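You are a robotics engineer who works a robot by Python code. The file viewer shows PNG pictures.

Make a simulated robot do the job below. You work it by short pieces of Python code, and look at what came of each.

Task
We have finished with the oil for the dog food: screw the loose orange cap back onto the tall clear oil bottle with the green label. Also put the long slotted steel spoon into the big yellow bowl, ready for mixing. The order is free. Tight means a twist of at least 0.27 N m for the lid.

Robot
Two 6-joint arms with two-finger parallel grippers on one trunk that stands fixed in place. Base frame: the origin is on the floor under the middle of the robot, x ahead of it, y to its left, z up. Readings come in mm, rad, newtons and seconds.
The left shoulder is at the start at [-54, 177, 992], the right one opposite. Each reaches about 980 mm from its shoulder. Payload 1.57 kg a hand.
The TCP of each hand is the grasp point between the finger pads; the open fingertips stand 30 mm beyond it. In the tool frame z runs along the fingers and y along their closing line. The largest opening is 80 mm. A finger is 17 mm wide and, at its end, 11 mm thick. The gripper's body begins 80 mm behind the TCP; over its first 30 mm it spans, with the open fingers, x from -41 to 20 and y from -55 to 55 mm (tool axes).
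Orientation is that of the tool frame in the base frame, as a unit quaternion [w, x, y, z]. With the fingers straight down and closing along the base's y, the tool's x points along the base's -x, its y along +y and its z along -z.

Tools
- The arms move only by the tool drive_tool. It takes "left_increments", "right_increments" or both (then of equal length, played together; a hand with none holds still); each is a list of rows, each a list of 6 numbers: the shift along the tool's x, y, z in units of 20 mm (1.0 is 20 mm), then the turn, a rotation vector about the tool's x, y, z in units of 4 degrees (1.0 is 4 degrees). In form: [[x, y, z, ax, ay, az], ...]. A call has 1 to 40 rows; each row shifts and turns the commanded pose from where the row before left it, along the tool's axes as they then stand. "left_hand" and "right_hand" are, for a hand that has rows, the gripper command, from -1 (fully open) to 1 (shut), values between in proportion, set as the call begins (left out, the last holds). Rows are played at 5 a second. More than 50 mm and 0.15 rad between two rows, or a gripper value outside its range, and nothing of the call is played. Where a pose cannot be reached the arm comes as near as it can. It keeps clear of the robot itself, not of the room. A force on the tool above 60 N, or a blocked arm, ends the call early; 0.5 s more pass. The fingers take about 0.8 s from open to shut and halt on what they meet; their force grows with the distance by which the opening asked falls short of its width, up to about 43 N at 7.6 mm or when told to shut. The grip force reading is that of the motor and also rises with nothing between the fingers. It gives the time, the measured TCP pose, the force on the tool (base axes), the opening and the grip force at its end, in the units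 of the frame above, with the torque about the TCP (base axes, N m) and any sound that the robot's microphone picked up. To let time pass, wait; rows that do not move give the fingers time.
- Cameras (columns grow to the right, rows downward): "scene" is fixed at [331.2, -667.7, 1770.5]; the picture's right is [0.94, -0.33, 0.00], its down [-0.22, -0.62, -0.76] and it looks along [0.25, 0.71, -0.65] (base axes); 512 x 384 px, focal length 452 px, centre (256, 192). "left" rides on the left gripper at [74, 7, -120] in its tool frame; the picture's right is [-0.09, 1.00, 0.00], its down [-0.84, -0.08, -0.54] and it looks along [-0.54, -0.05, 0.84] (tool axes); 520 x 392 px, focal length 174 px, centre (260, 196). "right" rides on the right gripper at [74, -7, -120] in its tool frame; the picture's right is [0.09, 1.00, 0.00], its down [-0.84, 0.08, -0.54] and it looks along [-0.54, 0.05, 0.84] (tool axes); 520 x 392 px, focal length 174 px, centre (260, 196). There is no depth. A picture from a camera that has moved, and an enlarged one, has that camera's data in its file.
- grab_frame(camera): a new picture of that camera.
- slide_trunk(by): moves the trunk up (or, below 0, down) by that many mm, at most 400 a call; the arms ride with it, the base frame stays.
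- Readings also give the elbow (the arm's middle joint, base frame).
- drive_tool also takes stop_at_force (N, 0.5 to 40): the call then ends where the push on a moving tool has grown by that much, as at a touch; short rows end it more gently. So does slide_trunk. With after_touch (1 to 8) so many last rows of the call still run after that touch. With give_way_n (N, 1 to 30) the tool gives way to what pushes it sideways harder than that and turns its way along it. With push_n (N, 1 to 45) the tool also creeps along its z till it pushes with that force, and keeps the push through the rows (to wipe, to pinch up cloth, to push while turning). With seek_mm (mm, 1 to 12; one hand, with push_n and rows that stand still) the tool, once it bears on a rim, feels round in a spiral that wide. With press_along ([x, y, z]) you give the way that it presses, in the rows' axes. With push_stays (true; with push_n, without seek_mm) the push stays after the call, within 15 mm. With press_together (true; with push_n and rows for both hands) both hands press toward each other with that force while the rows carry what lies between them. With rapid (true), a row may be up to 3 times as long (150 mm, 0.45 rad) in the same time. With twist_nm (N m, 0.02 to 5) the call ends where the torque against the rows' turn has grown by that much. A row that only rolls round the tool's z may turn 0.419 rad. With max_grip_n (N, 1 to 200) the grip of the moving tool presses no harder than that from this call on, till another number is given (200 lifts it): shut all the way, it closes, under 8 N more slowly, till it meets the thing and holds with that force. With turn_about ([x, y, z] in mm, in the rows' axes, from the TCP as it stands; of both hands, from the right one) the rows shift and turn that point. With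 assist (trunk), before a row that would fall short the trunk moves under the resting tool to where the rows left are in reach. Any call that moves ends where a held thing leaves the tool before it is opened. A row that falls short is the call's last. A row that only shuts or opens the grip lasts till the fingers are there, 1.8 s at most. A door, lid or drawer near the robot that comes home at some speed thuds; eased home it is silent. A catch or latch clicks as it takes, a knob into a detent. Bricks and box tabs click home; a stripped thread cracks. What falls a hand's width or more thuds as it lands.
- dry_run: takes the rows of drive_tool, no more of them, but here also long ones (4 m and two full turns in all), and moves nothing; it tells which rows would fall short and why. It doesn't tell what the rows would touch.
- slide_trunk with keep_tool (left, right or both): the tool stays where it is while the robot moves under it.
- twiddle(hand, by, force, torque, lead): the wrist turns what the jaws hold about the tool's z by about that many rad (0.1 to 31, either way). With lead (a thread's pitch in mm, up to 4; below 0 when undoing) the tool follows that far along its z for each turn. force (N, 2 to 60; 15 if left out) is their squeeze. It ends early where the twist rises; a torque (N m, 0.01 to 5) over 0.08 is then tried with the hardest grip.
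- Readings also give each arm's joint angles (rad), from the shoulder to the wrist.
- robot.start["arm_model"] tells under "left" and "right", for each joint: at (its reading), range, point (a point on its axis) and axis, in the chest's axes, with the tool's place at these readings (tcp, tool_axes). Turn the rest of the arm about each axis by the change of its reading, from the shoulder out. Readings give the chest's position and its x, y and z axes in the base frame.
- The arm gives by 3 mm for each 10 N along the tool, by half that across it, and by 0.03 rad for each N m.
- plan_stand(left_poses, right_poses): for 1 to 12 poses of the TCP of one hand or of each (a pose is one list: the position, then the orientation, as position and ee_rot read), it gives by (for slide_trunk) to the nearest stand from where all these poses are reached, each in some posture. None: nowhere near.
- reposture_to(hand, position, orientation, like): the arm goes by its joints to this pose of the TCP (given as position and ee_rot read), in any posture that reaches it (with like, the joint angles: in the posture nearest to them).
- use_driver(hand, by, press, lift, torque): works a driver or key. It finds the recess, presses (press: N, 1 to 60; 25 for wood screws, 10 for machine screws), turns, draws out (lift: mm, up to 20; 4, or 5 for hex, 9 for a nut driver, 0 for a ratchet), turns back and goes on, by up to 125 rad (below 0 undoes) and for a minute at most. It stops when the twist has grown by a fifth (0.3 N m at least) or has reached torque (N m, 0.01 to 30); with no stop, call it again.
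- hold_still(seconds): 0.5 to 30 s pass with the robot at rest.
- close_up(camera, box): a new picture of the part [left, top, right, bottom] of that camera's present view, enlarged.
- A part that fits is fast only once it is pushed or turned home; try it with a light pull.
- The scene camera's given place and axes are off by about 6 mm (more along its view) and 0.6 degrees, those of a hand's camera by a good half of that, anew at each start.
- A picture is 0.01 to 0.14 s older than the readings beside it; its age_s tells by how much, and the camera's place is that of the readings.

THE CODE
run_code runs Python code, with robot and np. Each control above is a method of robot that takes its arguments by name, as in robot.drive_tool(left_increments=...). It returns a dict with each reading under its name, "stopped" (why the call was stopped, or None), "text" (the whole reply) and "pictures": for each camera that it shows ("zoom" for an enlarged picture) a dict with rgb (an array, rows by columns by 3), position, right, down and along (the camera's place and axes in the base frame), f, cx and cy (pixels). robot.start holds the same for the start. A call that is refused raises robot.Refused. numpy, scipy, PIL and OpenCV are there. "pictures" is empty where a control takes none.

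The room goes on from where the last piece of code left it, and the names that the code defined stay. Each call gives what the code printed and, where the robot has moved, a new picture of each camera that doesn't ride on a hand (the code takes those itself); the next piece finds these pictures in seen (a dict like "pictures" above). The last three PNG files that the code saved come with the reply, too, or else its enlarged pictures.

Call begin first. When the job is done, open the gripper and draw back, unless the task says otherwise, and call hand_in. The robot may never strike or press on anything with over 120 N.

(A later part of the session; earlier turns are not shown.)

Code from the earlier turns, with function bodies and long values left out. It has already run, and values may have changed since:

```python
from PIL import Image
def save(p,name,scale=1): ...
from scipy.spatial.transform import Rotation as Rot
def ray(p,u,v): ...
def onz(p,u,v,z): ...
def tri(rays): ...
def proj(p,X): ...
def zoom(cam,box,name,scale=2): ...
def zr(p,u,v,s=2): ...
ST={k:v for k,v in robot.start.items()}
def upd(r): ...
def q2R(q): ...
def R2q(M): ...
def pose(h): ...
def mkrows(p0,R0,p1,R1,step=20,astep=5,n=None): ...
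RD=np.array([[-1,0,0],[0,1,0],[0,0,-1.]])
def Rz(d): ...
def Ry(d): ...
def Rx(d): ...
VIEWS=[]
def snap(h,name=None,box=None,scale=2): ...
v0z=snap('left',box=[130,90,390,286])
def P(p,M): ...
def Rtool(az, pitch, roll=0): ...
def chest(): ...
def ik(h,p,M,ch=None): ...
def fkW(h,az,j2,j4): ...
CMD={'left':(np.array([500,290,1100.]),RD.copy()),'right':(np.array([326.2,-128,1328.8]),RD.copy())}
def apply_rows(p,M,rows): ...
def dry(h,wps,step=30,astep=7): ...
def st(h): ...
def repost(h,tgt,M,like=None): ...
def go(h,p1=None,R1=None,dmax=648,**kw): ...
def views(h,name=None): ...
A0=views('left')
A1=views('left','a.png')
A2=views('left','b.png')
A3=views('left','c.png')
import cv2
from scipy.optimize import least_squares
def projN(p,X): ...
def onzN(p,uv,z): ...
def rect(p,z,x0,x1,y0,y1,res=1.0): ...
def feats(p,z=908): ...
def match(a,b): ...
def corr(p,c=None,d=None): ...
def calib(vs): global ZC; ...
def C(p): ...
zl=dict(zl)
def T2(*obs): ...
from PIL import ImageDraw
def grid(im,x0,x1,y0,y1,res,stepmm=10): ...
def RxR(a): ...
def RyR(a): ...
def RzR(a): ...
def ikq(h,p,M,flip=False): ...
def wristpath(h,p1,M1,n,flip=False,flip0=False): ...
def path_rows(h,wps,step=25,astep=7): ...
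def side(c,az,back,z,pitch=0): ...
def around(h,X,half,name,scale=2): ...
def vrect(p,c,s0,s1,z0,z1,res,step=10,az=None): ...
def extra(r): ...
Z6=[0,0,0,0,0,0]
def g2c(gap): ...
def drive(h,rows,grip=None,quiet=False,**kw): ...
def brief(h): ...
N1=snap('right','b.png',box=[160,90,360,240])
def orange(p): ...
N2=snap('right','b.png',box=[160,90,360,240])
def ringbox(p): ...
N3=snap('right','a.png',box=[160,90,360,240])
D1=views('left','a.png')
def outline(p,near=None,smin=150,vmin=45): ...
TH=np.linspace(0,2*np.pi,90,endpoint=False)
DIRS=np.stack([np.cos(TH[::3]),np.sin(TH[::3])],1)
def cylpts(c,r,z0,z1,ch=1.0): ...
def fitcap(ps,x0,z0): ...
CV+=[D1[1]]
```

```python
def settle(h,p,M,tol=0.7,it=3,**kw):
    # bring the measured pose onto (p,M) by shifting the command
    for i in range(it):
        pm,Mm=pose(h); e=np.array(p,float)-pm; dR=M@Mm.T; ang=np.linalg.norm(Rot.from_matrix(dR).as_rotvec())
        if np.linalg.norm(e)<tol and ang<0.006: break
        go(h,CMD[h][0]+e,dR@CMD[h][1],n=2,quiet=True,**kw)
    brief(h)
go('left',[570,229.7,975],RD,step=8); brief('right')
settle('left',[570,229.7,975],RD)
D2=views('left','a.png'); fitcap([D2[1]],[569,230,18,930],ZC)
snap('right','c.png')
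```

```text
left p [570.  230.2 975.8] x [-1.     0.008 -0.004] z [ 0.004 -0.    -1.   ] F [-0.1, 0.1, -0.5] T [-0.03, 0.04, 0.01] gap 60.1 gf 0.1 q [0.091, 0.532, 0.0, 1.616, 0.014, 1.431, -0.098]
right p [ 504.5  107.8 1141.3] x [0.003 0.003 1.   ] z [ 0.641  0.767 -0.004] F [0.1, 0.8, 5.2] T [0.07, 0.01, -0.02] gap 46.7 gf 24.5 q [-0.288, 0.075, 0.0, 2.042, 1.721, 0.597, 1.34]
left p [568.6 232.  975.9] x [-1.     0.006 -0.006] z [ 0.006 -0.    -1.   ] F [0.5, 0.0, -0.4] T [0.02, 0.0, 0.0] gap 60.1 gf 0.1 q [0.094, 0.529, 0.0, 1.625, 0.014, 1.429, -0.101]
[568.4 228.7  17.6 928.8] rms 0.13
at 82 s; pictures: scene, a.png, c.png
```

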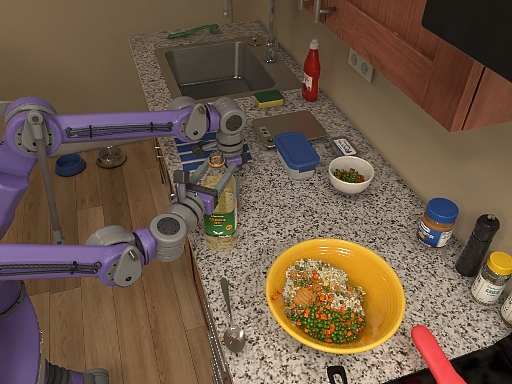

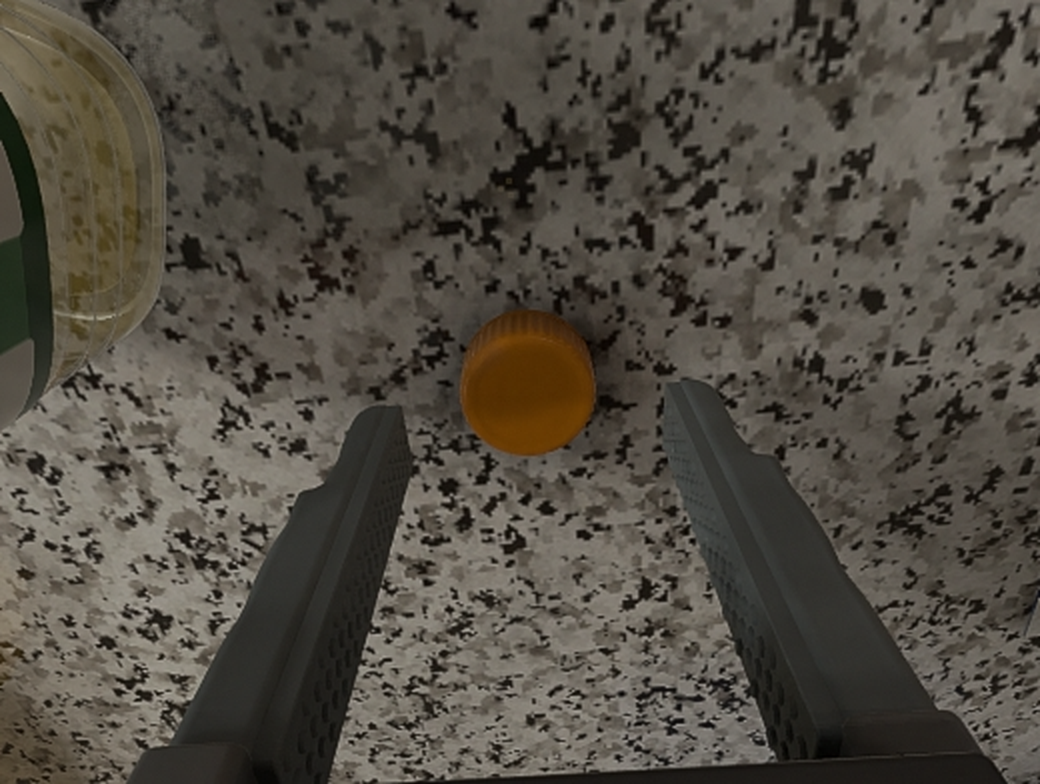

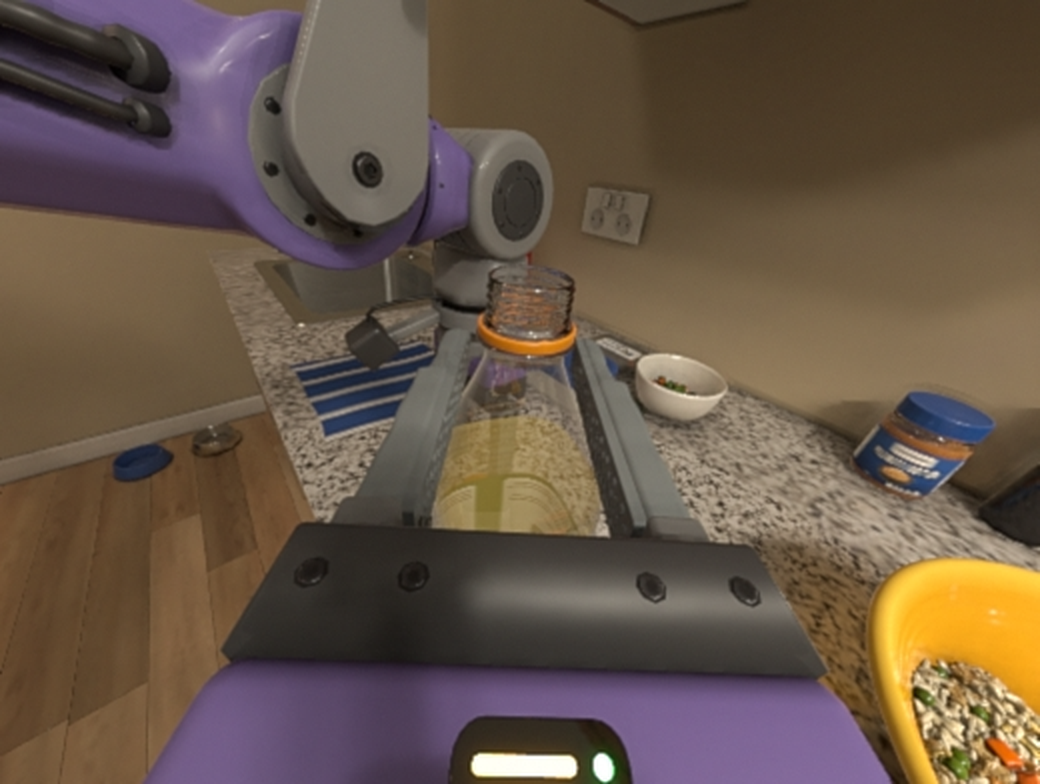

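```python
for p in (A0[1],A1[1],A2[1],A3[1],D1[1],D2[1]):
    print((p['R'].T@(p['position']-p['tcp'])).round(1),(p['R'].T@(corr(p)['position']-p['tcp'])).round(1),(p['R'].T@p['along']).round(3))
p=snap('left',box=[200,160,320,250]); q=corr(p)
im=Image.fromarray(np.asarray(p['rgb']).astype(np.uint8)).resize((1040,784),Image.LANCZOS); d=ImageDraw.Draw(im)
g=ST['left_finger_gap']/2
for sy in (-1,1):
    pts=[(8.5,sy*g,0),(8.5,sy*g,30),(-8.5,sy*g,30),(-8.5,sy*g,0)]
    uv=[tuple(proj(q,p['tcp']+p['R']@np.array(t))*2) for t in pts]; d.line(uv,fill=(0,255,0))
    pts=[(8.5,sy*g,30),(8.5,sy*(g+11),30)]
    uv=[tuple(proj(q,p['tcp']+p['R']@np.array(t))*2) for t in pts]; d.line(uv,fill=(0,255,0))
im=Image.fromarray((255*(np.asarray(im)/255.)**0.6).astype(np.uint8)); im.save('a.png')
```

```text
[  74.3    7.4 -119.8] [  75.     3.  -120.5] [-0.538 -0.05   0.841]
[  72.1    6.8 -121.5] [  72.9    2.4 -122.3] [-0.539 -0.053  0.841]
[  71.9   10.2 -120.8] [  72.6    5.8 -121.5] [-0.54 -0.05  0.84]
[  73.2    7.6 -121.7] [  73.9    3.1 -122.5] [-0.539 -0.047  0.841]
[  74.2    6.9 -120.6] [  74.9    2.4 -121.3] [-0.54  -0.049  0.84 ]
[  73.3    6.5 -119. ] [  74.1    2.  -119.8] [-0.538 -0.05   0.842]
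at 82 s; pictures: a.png
```

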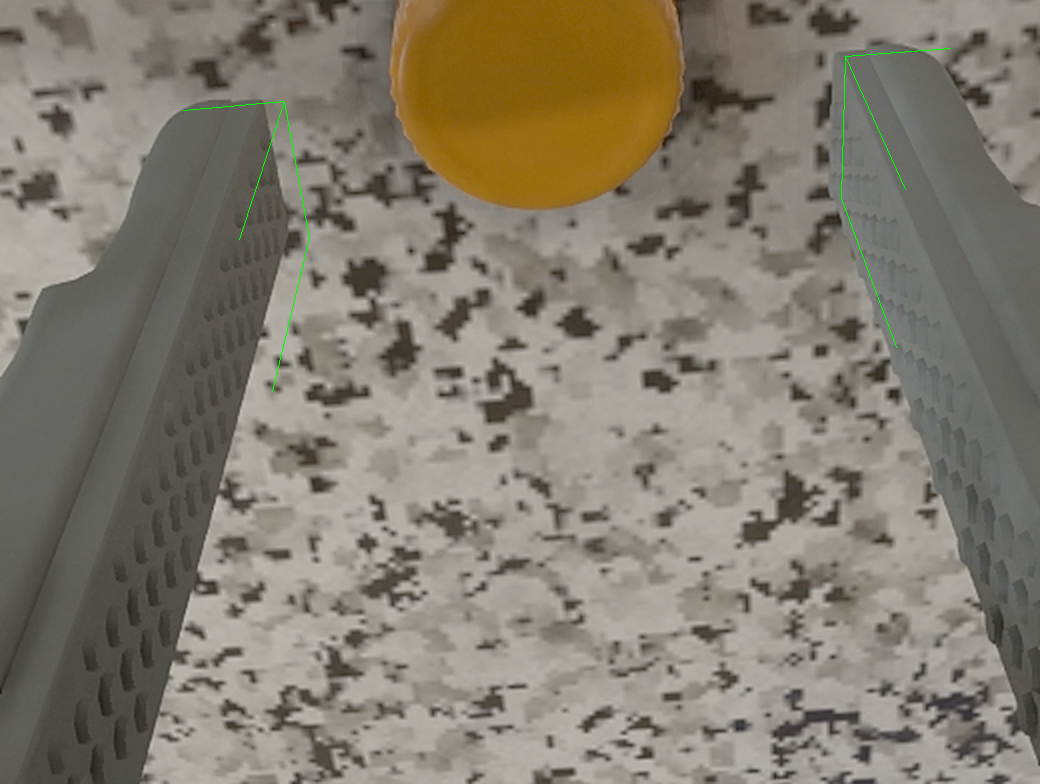

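```python
def camtool(h):
    ps=[v for v in VIEWS if v['cam']==h]
    pos=np.mean([v['R'].T@(corr(v)['position']-v['tcp']) for v in ps],0)
    Rm=Rot.from_matrix([v['R'].T@np.array([corr(v)[k] for k in('right','down','along')]).T for v in ps]).mean().as_matrix()
    return pos,Rm
CT={h:camtool(h) for h in('left','right')}; print(CT)
CT['left']=(np.array([74,3.6,-120.7]),CT['left'][1])
def intool(p):
    q=dict(p); pos,Rm=CT[p['cam']]; q['position']=pos; q['right'],q['down'],q['along']=Rm.T; return q
print(CMD['left'])
p0,M0=CMD['left']
go('left',p0+[0,-1.3,-24],M0,step=5,stop_at_force=5); brief('right')
p0,M0=CMD['left']
r=go('left',p0+[0,0,-13],M0,step=1,stop_at_force=3)
upd(robot.hold_still(seconds=0.6)); brief('left'); print(CMD['left'][0])
```

```text
{'left': (array([  74.09570736,    3.19792333, -121.47698218]), array([[-0.08989818, -0.83933127, -0.53613556],
       [ 0.99594361, -0.07369299, -0.05163003],
       [ 0.00382527, -0.53860223,  0.84255148]])), 'right': (array([  73.2098645 ,   -6.33973793, -118.66863438]), array([[ 0.08256895, -0.8354367 , -0.54334877],
       [ 0.99658347,  0.07027661,  0.0433887 ],
       [ 0.0019362 , -0.54507497,  0.83838507]]))}
(array([569.1, 231.7, 974. ]), array([[-1.00000000e+00, -1.21037613e-05,  4.36457160e-08],
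       [-1.21034877e-05,  9.99991904e-01,  4.02393116e-03],
       [-9.23500649e-08,  4.02393116e-03, -9.99991904e-01]]))
left p [568.  230.  950.5] x [-1.     0.006 -0.006] z [ 0.006 -0.    -1.   ] F [0.7, -0.8, -0.7] T [-0.01, 0.03, -0.03] gap 60.1 gf 0.1 q [0.091, 0.546, 0.0, 1.689, 0.014, 1.429, -0.098]
right p [ 504.5  107.8 1141.3] x [0.004 0.005 1.   ] z [ 0.643  0.766 -0.006] F [0.2, -1.0, 5.3] T [-0.03, -0.02, 0.02] gap 46.7 gf 24.5 q [-0.288, 0.075, 0.0, 2.042, 1.721, 0.597, 1.34]
  >> stopped in row 13 (left hand): the force on the tool changed by as much as was asked; the commanded pose now lies on the row's line, as far along as the tool got
left p [569.8 230.1 940.4] x [-1.     0.006 -0.006] z [ 0.006 -0.    -1.   ] F [0.1, 0.0, 0.0] T [0.01, 0.02, 0.02] gap 60.1 gf 0.1 q [0.091, 0.557, 0.0, 1.717, 0.014, 1.429, -0.098]
left p [569.7 230.1 940.4] x [-1.     0.006 -0.006] z [ 0.006 -0.    -1.   ] F [0.3, 0.0, 0.5] T [0.02, 0.01, 0.02] gap 60.1 gf 0.0 q [0.091, 0.555, 0.0, 1.719, 0.014, 1.429, -0.098]
[569.1 230.4 940.4]
at 87 s; pictures: scene
```

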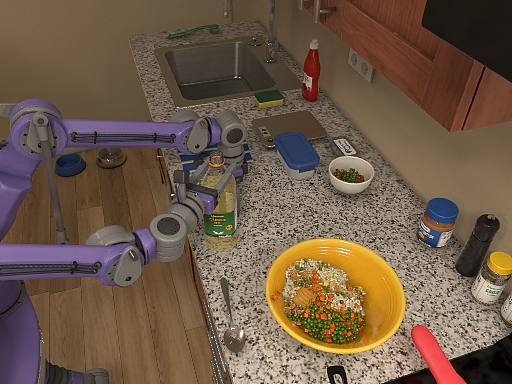

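```python
p0,M0=CMD['left']
go('left',p0+[0,0,2.5],M0,n=2)
def capintool(name=None,r=17.8,hh=17,box=[200,130,330,228],free=True):
    p=snap('left',name,box=box); q=intool(p); sup=(outline(p)@DIRS.T).max(0)
    def f(x):
        X=cylpts(x[:2],r,0,hh); X[:,2]=x[2]-X[:,2]
        uv,dep=projN(q,X); return ((uv@DIRS.T).max(0)-sup)*dep.mean()/q['f']
    s=least_squares(f,[0,0,32]); print('cap in tool: x,y, z of its rim',s.x.round(1),'rms',np.sqrt(np.mean(s.fun**2)).round(2)); return s.x,p
x,p=capintool('a.png')
q=intool(p)
im=Image.fromarray(np.asarray(p['rgb']).astype(np.uint8)).resize((1040,784),Image.LANCZOS); im=Image.fromarray((255*(np.asarray(im)/255.)**0.6).astype(np.uint8)); d=ImageDraw.Draw(im)
g=ST['left_finger_gap']/2
for sy in (-1,1):
    pts=[(8.5,sy*g,0),(8.5,sy*g,30),(-8.5,sy*g,30),(-8.5,sy*g,0)]
    d.line([tuple(proj(q,t)*2) for t in pts],fill=(0,255,0))
for z in (32.5,15.5):
    d.line([tuple(proj(q,(17.8*np.cos(t),17.8*np.sin(t),z))*2) for t in list(TH)+[0]],fill=(0,255,255))
im.save('a.png')
```

```text
left p [569.9 229.9 942.9] x [-1.     0.006 -0.006] z [ 0.006 -0.    -1.   ] F [-1.1, 0.0, 0.5] T [-0.04, 0.01, 0.0] gap 60.1 gf 0.1 q [0.091, 0.555, 0.0, 1.712, 0.014, 1.429, -0.098]
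cap in tool: x,y, z of its rim [ 0.2 -0.2 31.9] rms 0.15
at 88 s; pictures: scene, a.png
```

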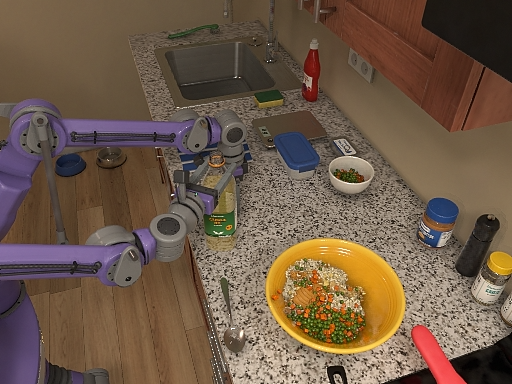

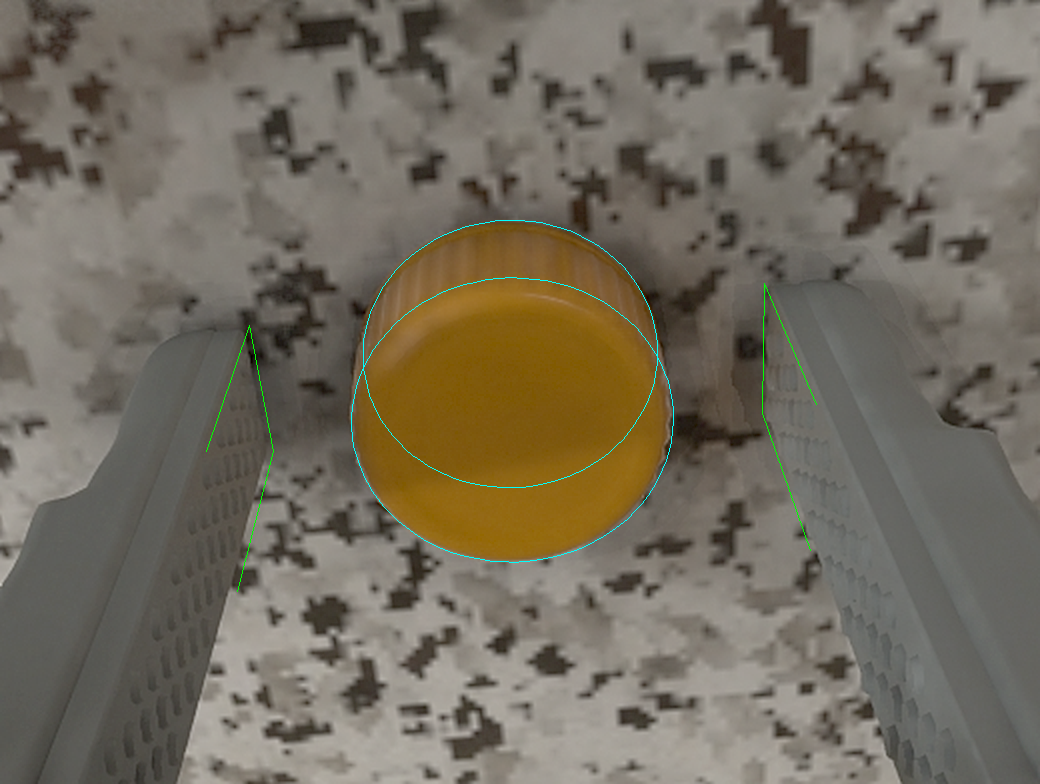

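```python
drive('left',[Z6]*3,grip=g2c(44))
drive('left',[Z6]*7,grip=1,max_grip_n=6)
drive('left',[Z6]*4,grip=1,max_grip_n=30)
p0,M0=CMD['left']
go('left',p0+[0,0,20],M0,step=5)
x,p=capintool('a.png')
go('left',[560,250,1060],RD,step=12)
go('left',[510,250,1200],RD,step=15); brief('right'); st('left')
x,p=capintool()
```

```text
left p [569.9 229.9 942.9] x [-1.     0.006 -0.006] z [ 0.006 -0.    -1.   ] F [0.0, 0.0, -0.1] T [0.03, 0.01, 0.01] gap 44.1 gf 0.1 q [0.091, 0.555, 0.0, 1.712, 0.014, 1.429, -0.098]
left p [569.9 229.9 942.9] x [-1.     0.006 -0.004] z [ 0.004 -0.    -1.   ] F [0.1, 0.0, -0.6] T [-0.02, -0.02, 0.0] gap 36.2 gf 9.3 q [0.091, 0.555, 0.0, 1.712, 0.014, 1.429, -0.098]
left p [569.9 229.9 942.9] x [-1.     0.006 -0.004] z [ 0.004 -0.    -1.   ] F [0.7, -0.9, -0.4] T [-0.03, -0.01, 0.03] gap 35.7 gf 28.3 q [0.091, 0.555, 0.0, 1.712, 0.014, 1.429, -0.098]
left p [569.7 229.9 962. ] x [-1.     0.006 -0.004] z [ 0.004 -0.    -1.   ] F [-0.3, -0.2, 0.7] T [-0.02, 0.0, 0.01] gap 35.7 gf 27.3 q [0.091, 0.539, 0.0, 1.658, 0.014, 1.429, -0.098]
cap in tool: x,y, z of its rim [ 0.1 -0.3 31.8] rms 0.31
left p [ 559.2  249.5 1058.5] x [-1.     0.006 -0.004] z [ 0.004 -0.    -1.   ] F [0.2, -1.0, 0.2] T [0.01, 0.02, 0.0] gap 35.7 gf 28.0 q [0.129, 0.483, 0.0, 1.389, 0.019, 1.431, -0.136]
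left p [ 508.   251.3 1199.3] x [-1.     0.008 -0.008] z [ 0.008  0.002 -1.   ] F [0.6, -0.2, 0.3] T [0.03, 0.0, 0.01] gap 35.7 gf 27.8 q [0.15, 0.422, 0.0, 0.969, 0.023, 1.431, -0.157]
right p [ 504.5  107.8 1141.3] x [0.003 0.003 1.   ] z [ 0.641  0.767 -0.004] F [0.3, 0.4, 0.5] T [0.01, -0.05, 0.09] gap 46.8 gf 23.7 q [-0.288, 0.075, 0.0, 2.042, 1.723, 0.597, 1.34]
   chest [-81.2, -1.1, 1001.7] j 0.422 0.969 D 639
cap in tool: x,y, z of its rim [-0.2 -0.2 32.7] rms 0.48
at 98 s; pictures: scene, a.png
```

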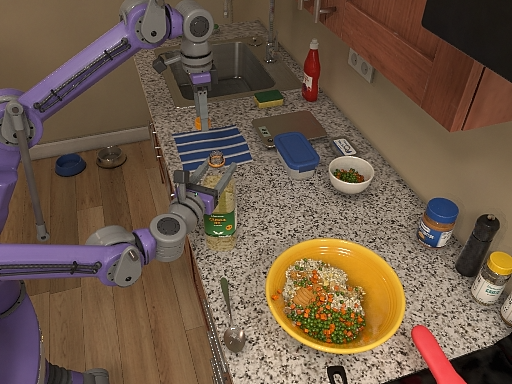

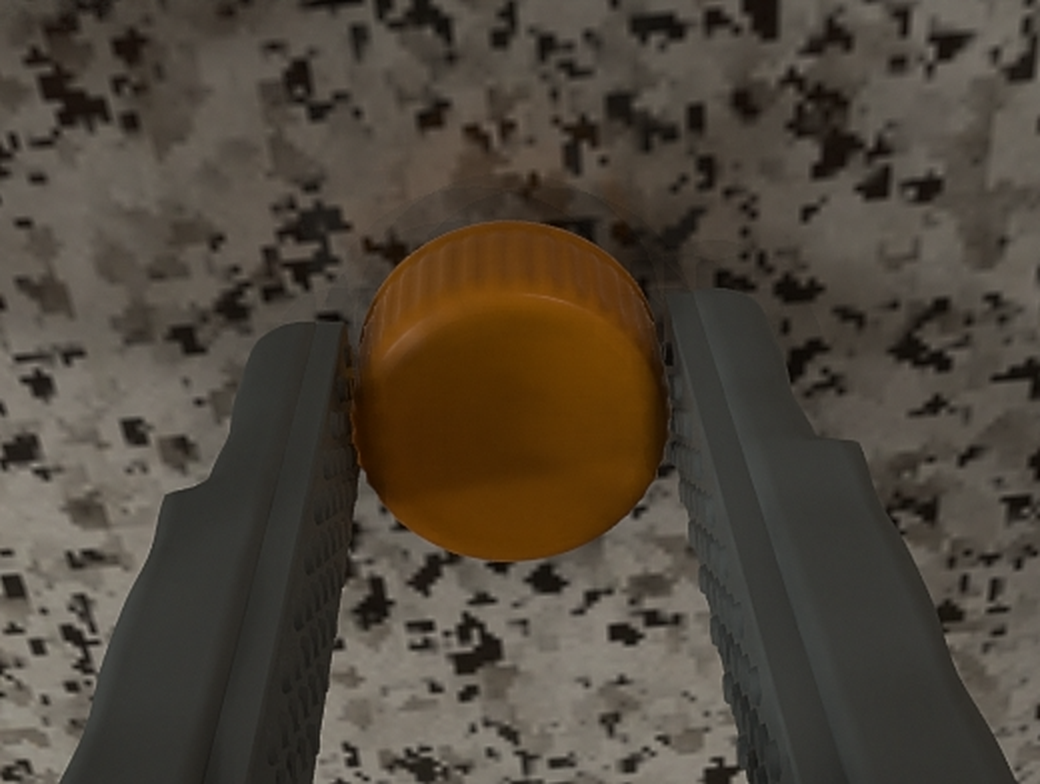

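```python
print(ST['trunk travel left (down, up)'])
drive('right',[Z6]*4,grip=-1)
r=upd(robot.slide_trunk(by=float(ST['trunk travel left (down, up)'][1]-3),keep_tool='both')); print(r['text'])
for z in (1200,1215,1230): print(ik('left',[505,108,z],RD))
```

```text
[-280.0, 47.0]
right p [ 504.5  107.8 1141.3] x [0.003 0.003 1.   ] z [ 0.641  0.767 -0.004] F [0.9, 1.1, -0.4] T [-0.03, 0.04, -0.02] gap 80.0 gf 0.0 q [-0.288, 0.075, 0.0, 2.042, 1.723, 0.597, 1.34]
time_s: 100.7
left_position: [506.2, 251.0, 1198.5]
left_ee_rot: [0.003, 0.003, 1.0, 0.0]
left_contact_force: [-1.0, 0.6, -0.4]
left_ft_torque: [0.0, -0.03, 0.0]
left_finger_gap: 35.7
left_grip_force: 28.6
left_joint angles: [0.148, 0.295, 0.0, 1.292, 0.012, 1.489, -0.154]
left_elbow: [100.1, 190.4, 1359.2]
right_position: [501.1, 108.7, 1141.2]
right_ee_rot: [-0.3, 0.641, 0.3, 0.64]
right_contact_force: [-0.6, 1.1, 0.5]
right_ft_torque: [-0.01, 0.06, 0.0]
right_finger_gap: 80.0
right_grip_force: 0.0
right_joint angles: [-0.298, 0.171, 0.0, 2.297, 1.658, 0.581, 1.438]
right_elbow: [56.5, -156.8, 1377.8]
trunk travel left (down, up): [-324.0, 3.0]
chest position: [-55.1, 0.2, 1044.7]
chest axes: [[0.997, 0.0, -0.0772], [0.0, 1.0, 0.0], [0.0772, 0.0, 0.997]]
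stops so far: 1
{'D': 581, 'az': np.float64(-0.137), 'j2': np.float64(0.296), 'j4': np.float64(1.286), 'j5': np.float64(-0.011), 'j6': np.float64(1.494), 'elbow': array([  99.,  163., 1362.]), 'W': array([ 505.,  108., 1420.])}
{'D': 591, 'az': np.float64(-0.137), 'j2': np.float64(0.309), 'j4': np.float64(1.232), 'j5': np.float64(-0.011), 'j6': np.float64(1.494), 'elbow': array([ 103.,  163., 1360.]), 'W': array([ 505.,  108., 1435.])}
{'D': 601, 'az': np.float64(-0.138), 'j2': np.float64(0.325), 'j4': np.float64(1.175), 'j5': np.float64(-0.011), 'j6': np.float64(1.494), 'elbow': array([ 108.,  162., 1358.]), 'W': array([ 505.,  108., 1450.])}
at 101 s; pictures: scene
```

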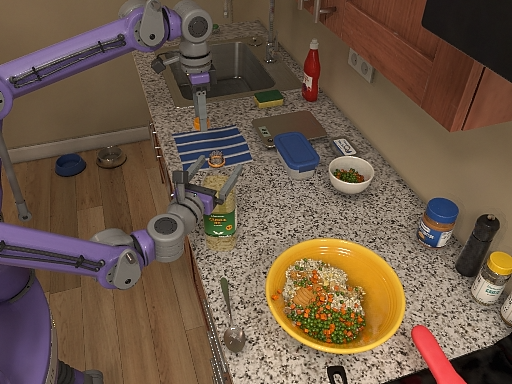

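```python
r=upd(robot.drive_tool(left_increments=[Z6]*4,right_increments=[Z6]*4)); brief('left'); brief('right'); print(ST['chest position'])
N4=snap('right','a.png',box=[160,90,360,240]); print(ringbox(N1),ringbox(N4))
```

```text
left p [ 506.7  251.9 1198.9] x [-1.     0.006 -0.004] z [ 0.004 -0.    -1.   ] F [0.3, 0.4, -0.2] T [-0.04, 0.01, 0.01] gap 35.7 gf 28.0 q [0.147, 0.297, 0.0, 1.292, 0.012, 1.489, -0.154]
right p [ 504.4  107.  1140.5] x [0.003 0.003 1.   ] z [ 0.641  0.767 -0.004] F [0.3, -0.5, 0.5] T [0.01, -0.04, 0.03] gap 80.0 gf 0.1 q [-0.297, 0.171, 0.0, 2.297, 1.656, 0.581, 1.438]
[-53.6, 0.7, 1045.6]
[ 204  177  128   51 2053] [ 204  177  129   50 2083]
at 102 s; pictures: scene, a.png
```

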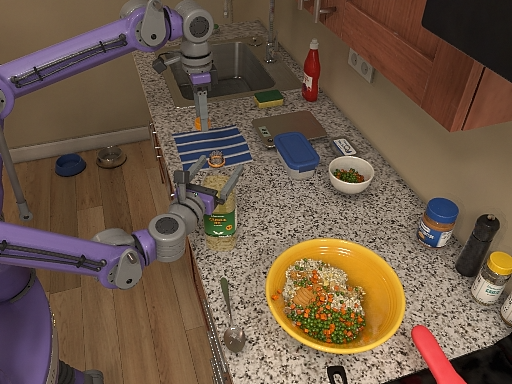

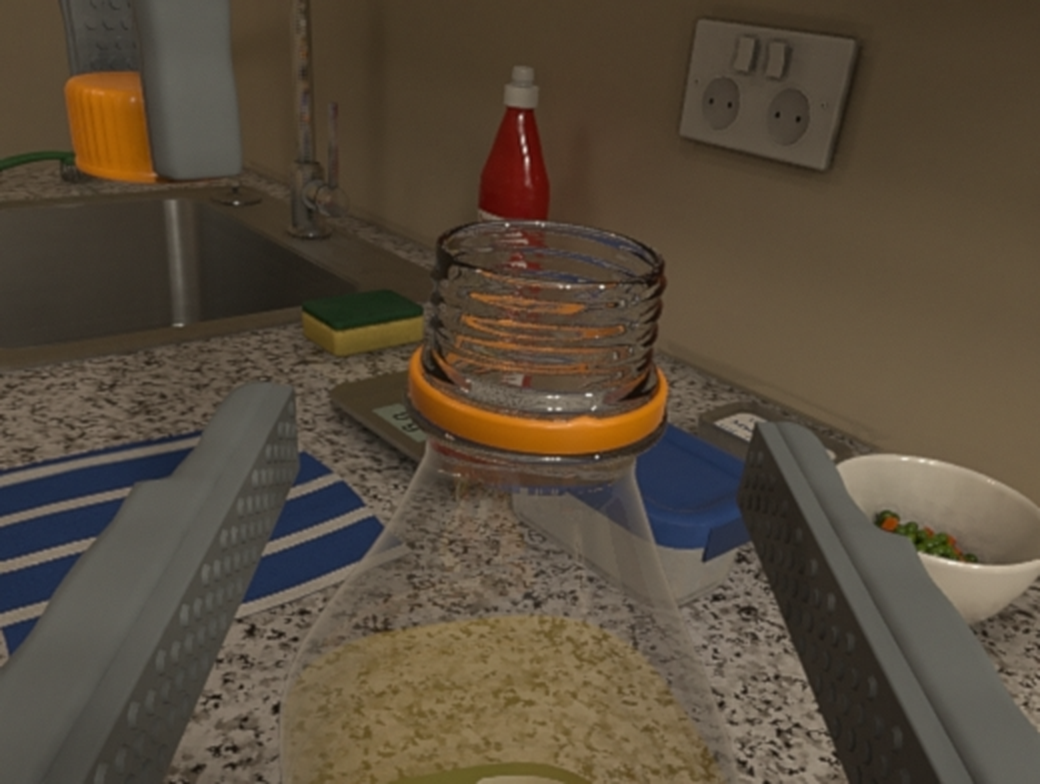

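```python
drive('right',[Z6]*3,grip=g2c(60))
drive('right',[Z6]*7,grip=1,max_grip_n=6)
drive('right',[Z6]*5,grip=1,max_grip_n=26)
go('left',[510,230,1240],RD,step=10)
RW=Rz(140)@RD
dry('left',[([510,230,1240],Rz(70)@RD),([510,230,1240],RW),([505,108,1236],RW)])
go('left',[510,230,1240],RW,astep=7)
go('left',[505,108,1236],RW,step=10)
upd(robot.hold_still(seconds=0.6)); brief('right')
E1=snap('right','a.png',box=[190,75,340,188])
E2=snap('left','b.png',box=[195,110,335,215])
E3=around('scene',[505,108,1190],43,'c.png')
```

```text
right p [ 504.3  108.7 1140.7] x [0.001 0.001 1.   ] z [ 0.64   0.768 -0.001] F [0.8, -0.7, -0.4] T [0.06, 0.0, 0.02] gap 60.0 gf 0.1 q [-0.298, 0.168, 0.0, 2.295, 1.656, 0.579, 1.44]
right p [ 504.3  108.6 1140.7] x [0.004 0.002 1.   ] z [ 0.64   0.768 -0.004] F [0.9, 0.3, 1.0] T [-0.03, -0.01, 0.05] gap 47.8 gf 5.8 q [-0.297, 0.169, 0.0, 2.293, 1.656, 0.581, 1.44]
right p [ 504.2  108.7 1140.7] x [0.003 0.003 1.   ] z [ 0.641  0.767 -0.004] F [1.6, -0.4, 5.5] T [0.0, -0.02, 0.03] gap 46.6 gf 24.3 q [-0.298, 0.169, 0.0, 2.295, 1.656, 0.581, 1.44]
left p [ 508.5  232.9 1239. ] x [-1.     0.006 -0.004] z [ 0.004 -0.    -1.   ] F [0.4, -0.2, 0.1] T [-0.01, -0.01, 0.0] gap 35.7 gf 28.3 q [0.11, 0.321, 0.0, 1.166, 0.009, 1.494, -0.117]
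   measured - cmd [-1.5  2.9 -1. ]
    [ 510  230 1240] {'D': 605.0, 'az': 0.108, 'j2': 0.334, 'j4': 1.153, 'j5': 0.008, 'j6': 1.498, 'elbow': array([ 114.,  188., 1360.]), 'W': array([ 510.,  230., 1460.])}
    [ 510  230 1240] {'D': 605.0, 'az': 0.108, 'j2': 0.334, 'j4': 1.153, 'j5': 0.008, 'j6': 1.498, 'elbow': array([ 114.,  188., 1360.]), 'W': array([ 510.,  230., 1460.])}
    [ 505  108 1236] {'D': 600.0, 'az': -0.137, 'j2': 0.317, 'j4': 1.175, 'j5': -0.01, 'j6': 1.498, 'elbow': array([ 108.,  161., 1363.]), 'W': array([ 505.,  108., 1456.])}
26 every row is in reach
left p [ 507.3  229.4 1238. ] x [ 0.765 -0.645  0.003] z [ 0.004  0.001 -1.   ] F [0.2, 0.0, 0.0] T [0.01, -0.02, 0.03] gap 35.7 gf 28.1 q [0.108, 0.319, 0.0, 1.164, 0.009, 1.491, 2.332]
   measured - cmd [-2.7 -0.6 -2. ]
left p [ 500.2  110.  1234.7] x [ 0.762 -0.647  0.003] z [ 0.004  0.    -1.   ] F [0.4, -0.4, 0.5] T [0.02, 0.03, 0.01] gap 35.7 gf 28.2 q [-0.134, 0.295, 0.0, 1.19, -0.01, 1.491, 2.571]
   measured - cmd [-4.8  2.  -1.3]
right p [ 504.2  108.6 1140.9] x [0.001 0.001 1.   ] z [ 0.64   0.768 -0.001] F [-0.1, -0.2, 4.5] T [-0.02, -0.07, 0.02] gap 46.6 gf 23.7 q [-0.298, 0.175, 0.0, 2.311, 1.653, 0.581, 1.445]
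at 117 s; pictures: scene, a.png, b.png, c.png
```

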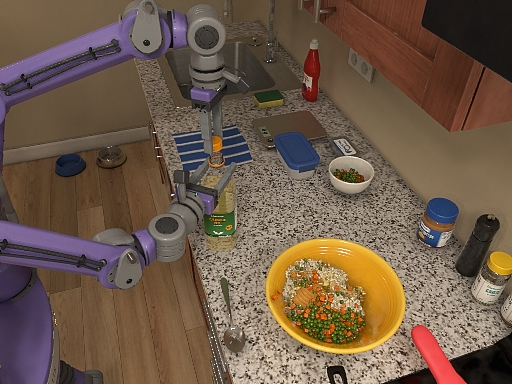

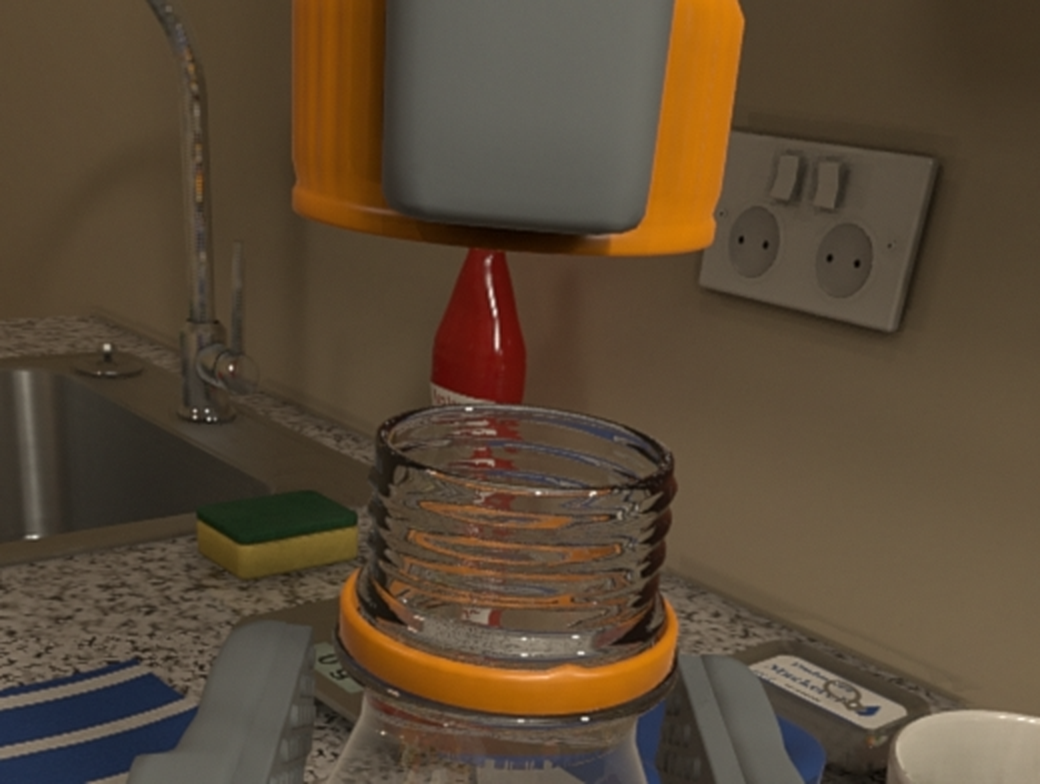

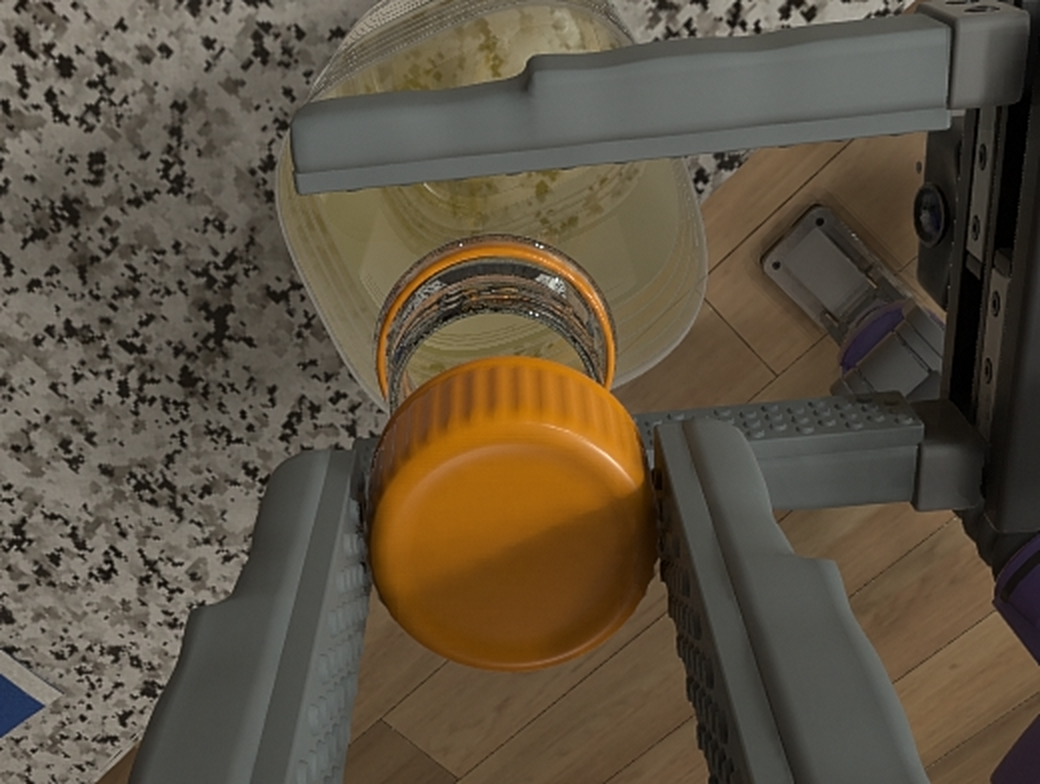

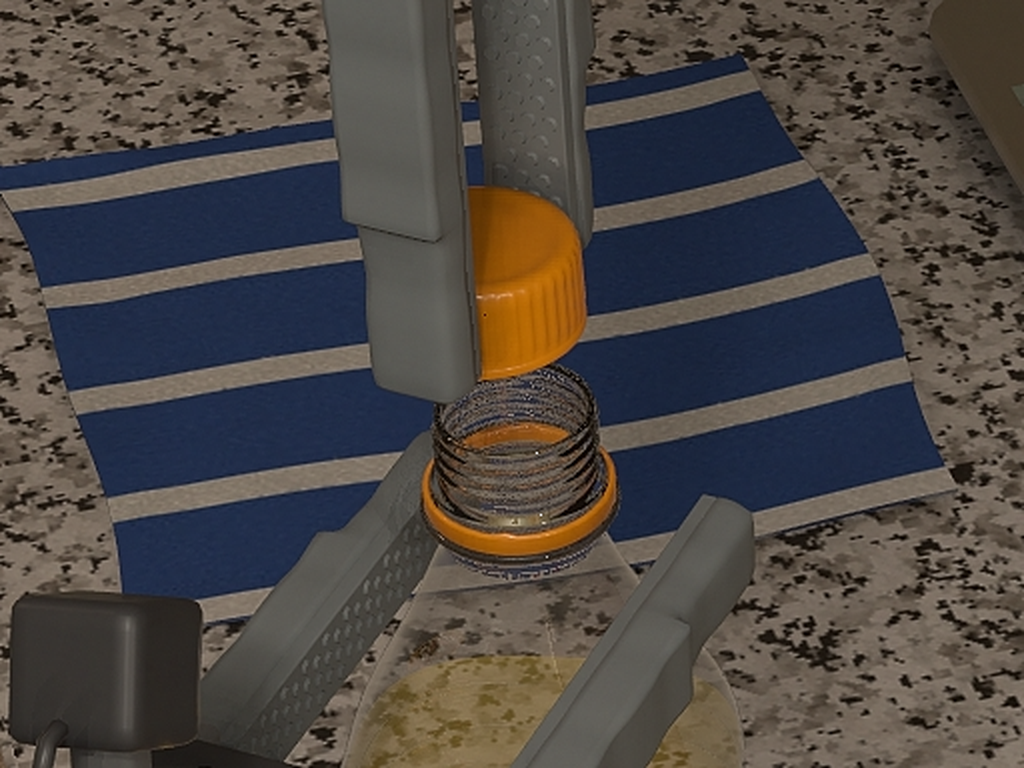

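```python
def bearing(p,u,v):
    o,d=ray(C(p),u/2,v/2); return np.arctan2(d[1],d[0])
def centre(p,l,r,rad):
    a,b=bearing(p,*l),bearing(p,*r); m=(a+b)/2; h=abs(a-b)/2; o=C(p)['position'][:2]
    return o+rad/np.sin(h)*np.array([np.cos(m),np.sin(m)]),np.degrees(m),rad/np.sin(h)
print('right cam cap ',centre(E1,(292,208),(715,240),18.0))
print('right cam ring',centre(E1,(339,625),(678,645),17.8))
print('right cam mouth',centre(E1,(376,440),(675,465),14.7))
# left camera: ring in the left tool frame
def fitring(p,q,x0,pts):
    pts=np.array(pts)/2
    def f(x):
        X=onzN(q,pts,x[2]); return np.r_[np.linalg.norm(X[:,:2]-x[:2],axis=1)-18.1]
    s=least_squares(f,x0); print('ring',s.x.round(1),np.round(s.fun,2)); return s.x
q=intool(E2)
pts=[(379,380),(378,352),(390,312),(420,272),(460,250),(500,245),(540,251),(580,277),(606,318),(614,360),(612,385)]
fitring(E2,q,[0,0,70],pts)
print('scene ring',centre(E3,(423,487),(617,487),18.1), np.degrees(bearing(E3,586,300)),np.degrees(bearing(E3,617,487)))
```

```text
right cam cap  (array([499.58727518, 109.63075067]), np.float64(48.88921280761705), np.float64(116.01256460986636))
right cam ring (array([504.84648835, 109.77142554]), np.float64(47.035526263441945), np.float64(119.63918571377319))
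right cam mouth (array([505.84923933, 110.90363454]), np.float64(47.053432065384506), np.float64(121.15113516460711))
ring [ 3.1 -1.5 69.2] [ 0.15  0.01 -0.22 -0.03  0.04 -0.04  0.21  0.06 -0.17 -0.11  0.11]
scene ring (array([508.55765944, 124.45213277]), np.float64(77.51648466419027), np.float64(804.0227560680623)) 76.50444366322169 76.22654452935235
at 117 s; pictures: none, as the robot has not moved
```

```python
p0,M0=CMD['left']
go('left',p0+[3.6,-1.4,-4],M0,n=3)
p0,M0=CMD['left']
go('left',p0+[0,0,-12],M0,step=3,stop_at_force=3)
upd(robot.hold_still(seconds=0.6)); brief('right')
E1=snap('right','a.png',box=[190,75,340,188])
E2=snap('left','b.png',box=[195,110,335,215])
E3=around('scene',[505,108,1190],43,'c.png')
```

```text
left p [ 505.   109.2 1231.9] x [ 0.762 -0.647  0.003] z [ 0.004  0.    -1.   ] F [-0.2, -0.3, 0.5] T [-0.01, 0.02, 0.01] gap 35.7 gf 27.9 q [-0.138, 0.309, 0.0, 1.194, -0.01, 1.492, 2.574]
   measured - cmd [-3.6  2.6 -0.1]
left p [ 505.2  108.1 1217.9] x [ 0.762 -0.647  0.003] z [ 0.004  0.    -1.   ] F [0.4, -0.3, -0.6] T [0.01, -0.04, -0.01] gap 35.7 gf 28.2 q [-0.136, 0.297, 0.0, 1.241, -0.01, 1.491, 2.573]
   measured - cmd [-3.4  1.5 -2.1]
right p [ 504.2  108.6 1140.9] x [0.001 0.001 1.   ] z [ 0.64   0.768 -0.001] F [-0.9, 0.1, 5.1] T [-0.02, -0.01, 0.05] gap 46.6 gf 23.8 q [-0.298, 0.175, 0.0, 2.311, 1.653, 0.581, 1.447]
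at 120 s; pictures: scene, a.png, b.png, c.png
```

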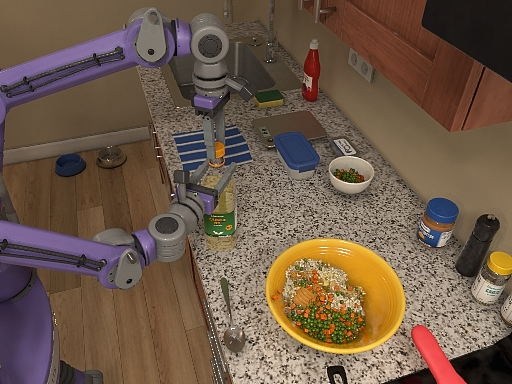

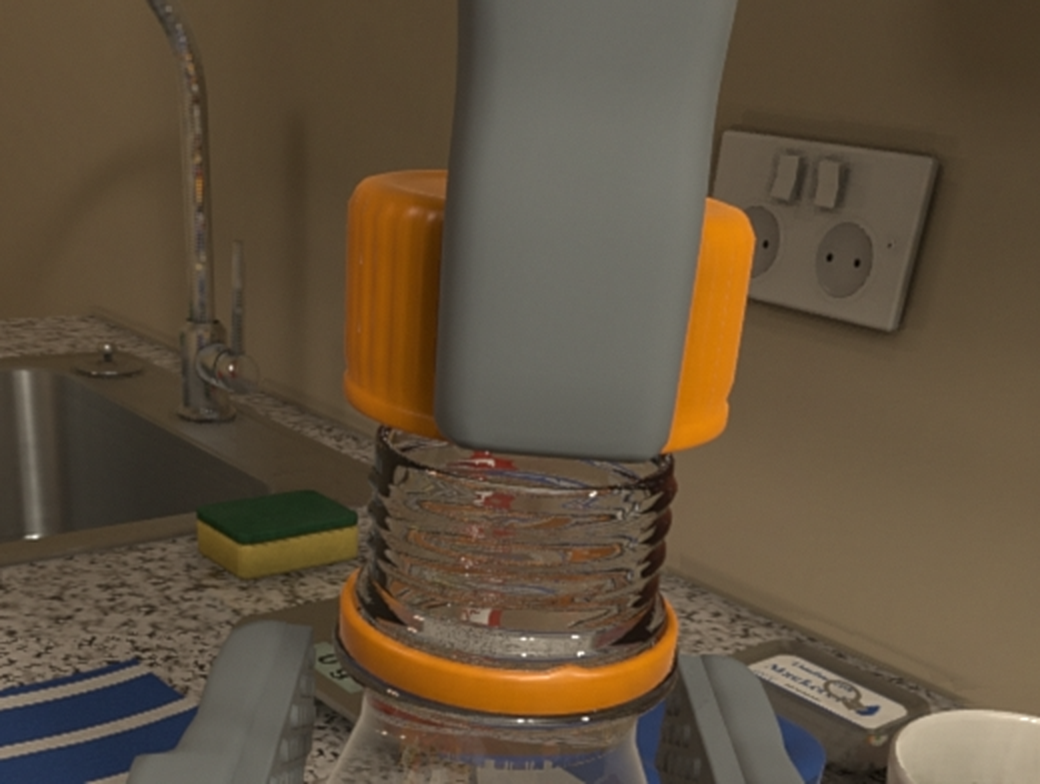

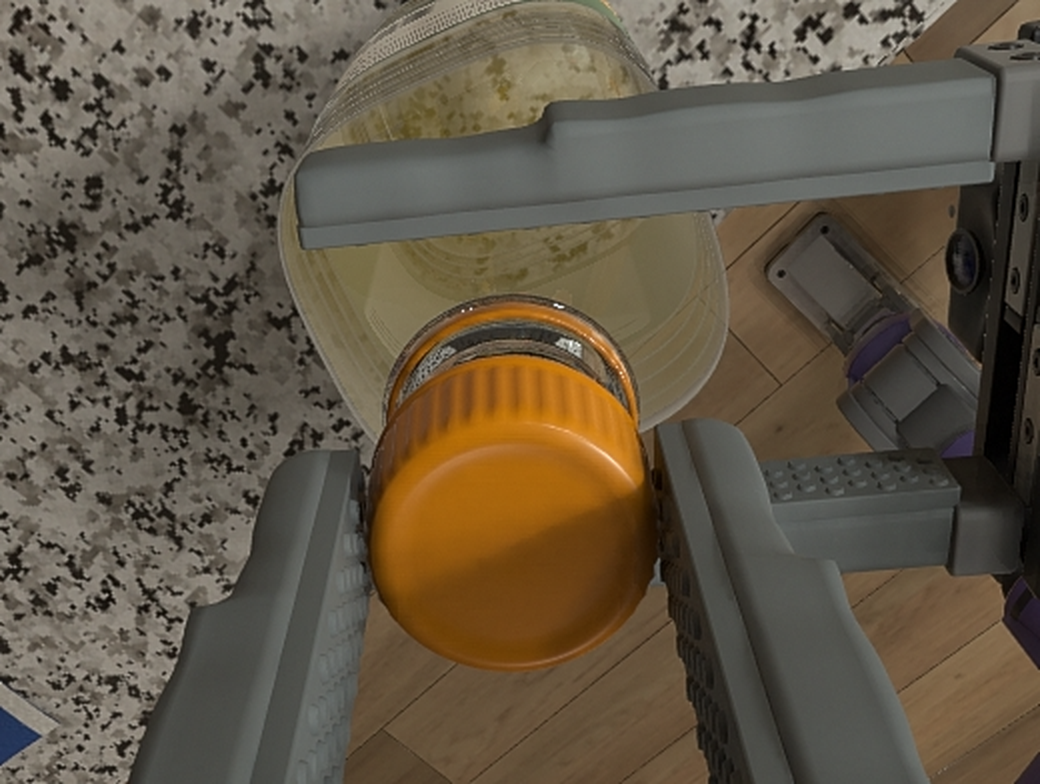

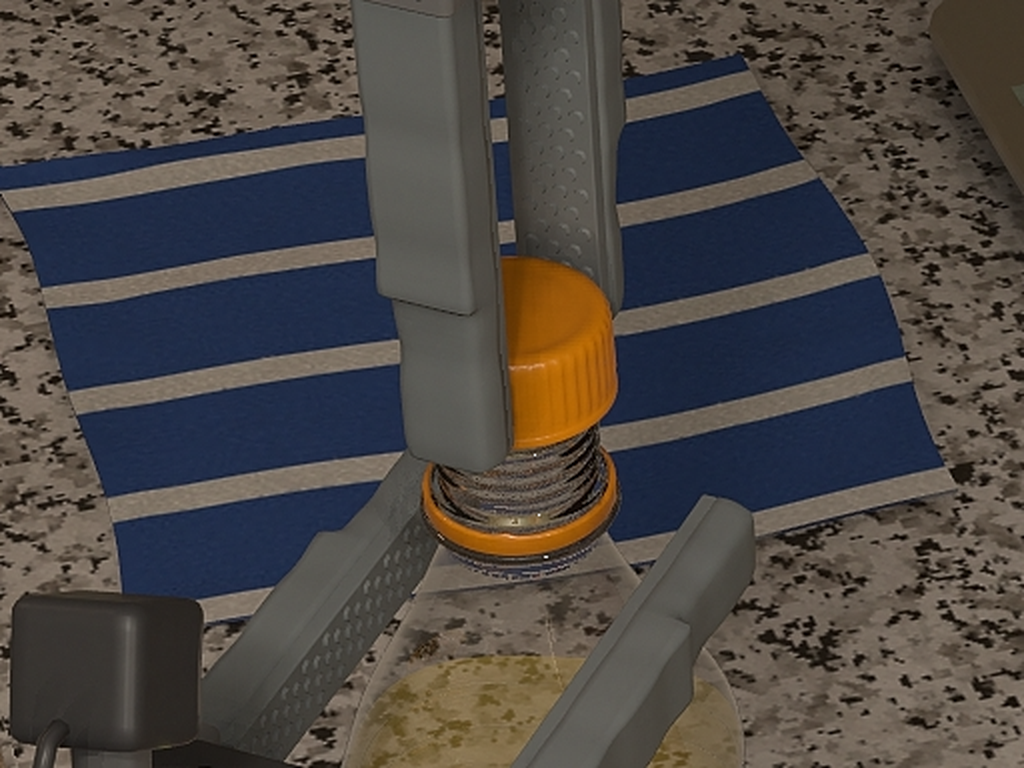

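```python
print('right cam cap ',centre(E1,(344,382),(729,412),18.0))
print('right cam ring',centre(E1,(339,625),(678,645),17.8))
pts=[(388,412),(398,372),(430,331),(470,308),(512,301),(555,308),(595,332),(624,372),(635,410)]
fitring(E2,intool(E2),[0,0,53],pts)
print('scene',np.degrees(bearing(E3,618,375)),np.degrees(bearing(E3,617,487)))
```

```text
right cam cap  (array([504.59712165, 108.73441996]), np.float64(46.81734104914343), np.float64(118.64371078313773))
right cam ring (array([504.92017758, 109.76953487]), np.float64(47.04379933285233), np.float64(119.62050155632663))
ring [-1.6  0.2 57.3] [ 0.   -0.01 -0.05  0.04  0.05  0.07 -0.06 -0.15  0.13]
scene 76.13803496550854 76.22654452935235
at 120 s; pictures: none, as the robot has not moved
```

```python
p0,M0=CMD['left']
go('left',p0+[-0.7,0.0,-1],M0,n=2)
p0,M0=CMD['left']; off=pose('left')[0]-p0
r=go('left',p0+[0,0,-20],M0,step=1,stop_at_force=4)
upd(robot.hold_still(seconds=0.8)); brief('left'); brief('right')
E1=snap('right','a.png',box=[190,75,340,188])
E3=around('scene',[505,108,1190],43,'c.png')
```

```text
left p [ 505.1  108.2 1219.3] x [ 0.762 -0.647  0.003] z [ 0.004  0.    -1.   ] F [-0.2, 0.4, -0.2] T [-0.03, -0.02, 0.02] gap 35.7 gf 27.9 q [-0.136, 0.295, 0.0, 1.244, -0.01, 1.491, 2.573]
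   measured - cmd [-2.8  1.6  0.3]
  >> stopped in row 16 (left hand): the force on the tool changed by as much as was asked; the commanded pose now lies on the row's line, as far along as the tool got
left p [ 504.2  108.5 1205.1] x [ 0.762 -0.647  0.001] z [ 0.003  0.001 -1.   ] F [1.1, 0.9, 0.1] T [0.04, 0.14, 0.02] gap 35.7 gf 27.9 q [-0.136, 0.283, 0.0, 1.293, -0.012, 1.494, 2.573]
   measured - cmd [-3.7  1.9  0. ]
left p [ 504.3  108.5 1205.1] x [ 0.762 -0.648  0.001] z [ 0.003  0.001 -1.   ] F [0.5, -0.3, -0.7] T [0.01, 0.08, -0.01] gap 35.7 gf 28.2 q [-0.136, 0.283, 0.0, 1.293, -0.01, 1.494, 2.573]
right p [ 504.2  108.6 1141. ] x [0.003 0.001 1.   ] z [ 0.643  0.766 -0.003] F [0.5, -1.0, -0.2] T [-0.04, 0.0, 0.03] gap 46.6 gf 24.2 q [-0.298, 0.173, 0.0, 2.309, 1.651, 0.579, 1.447]
at 125 s; pictures: scene, a.png, c.png
```

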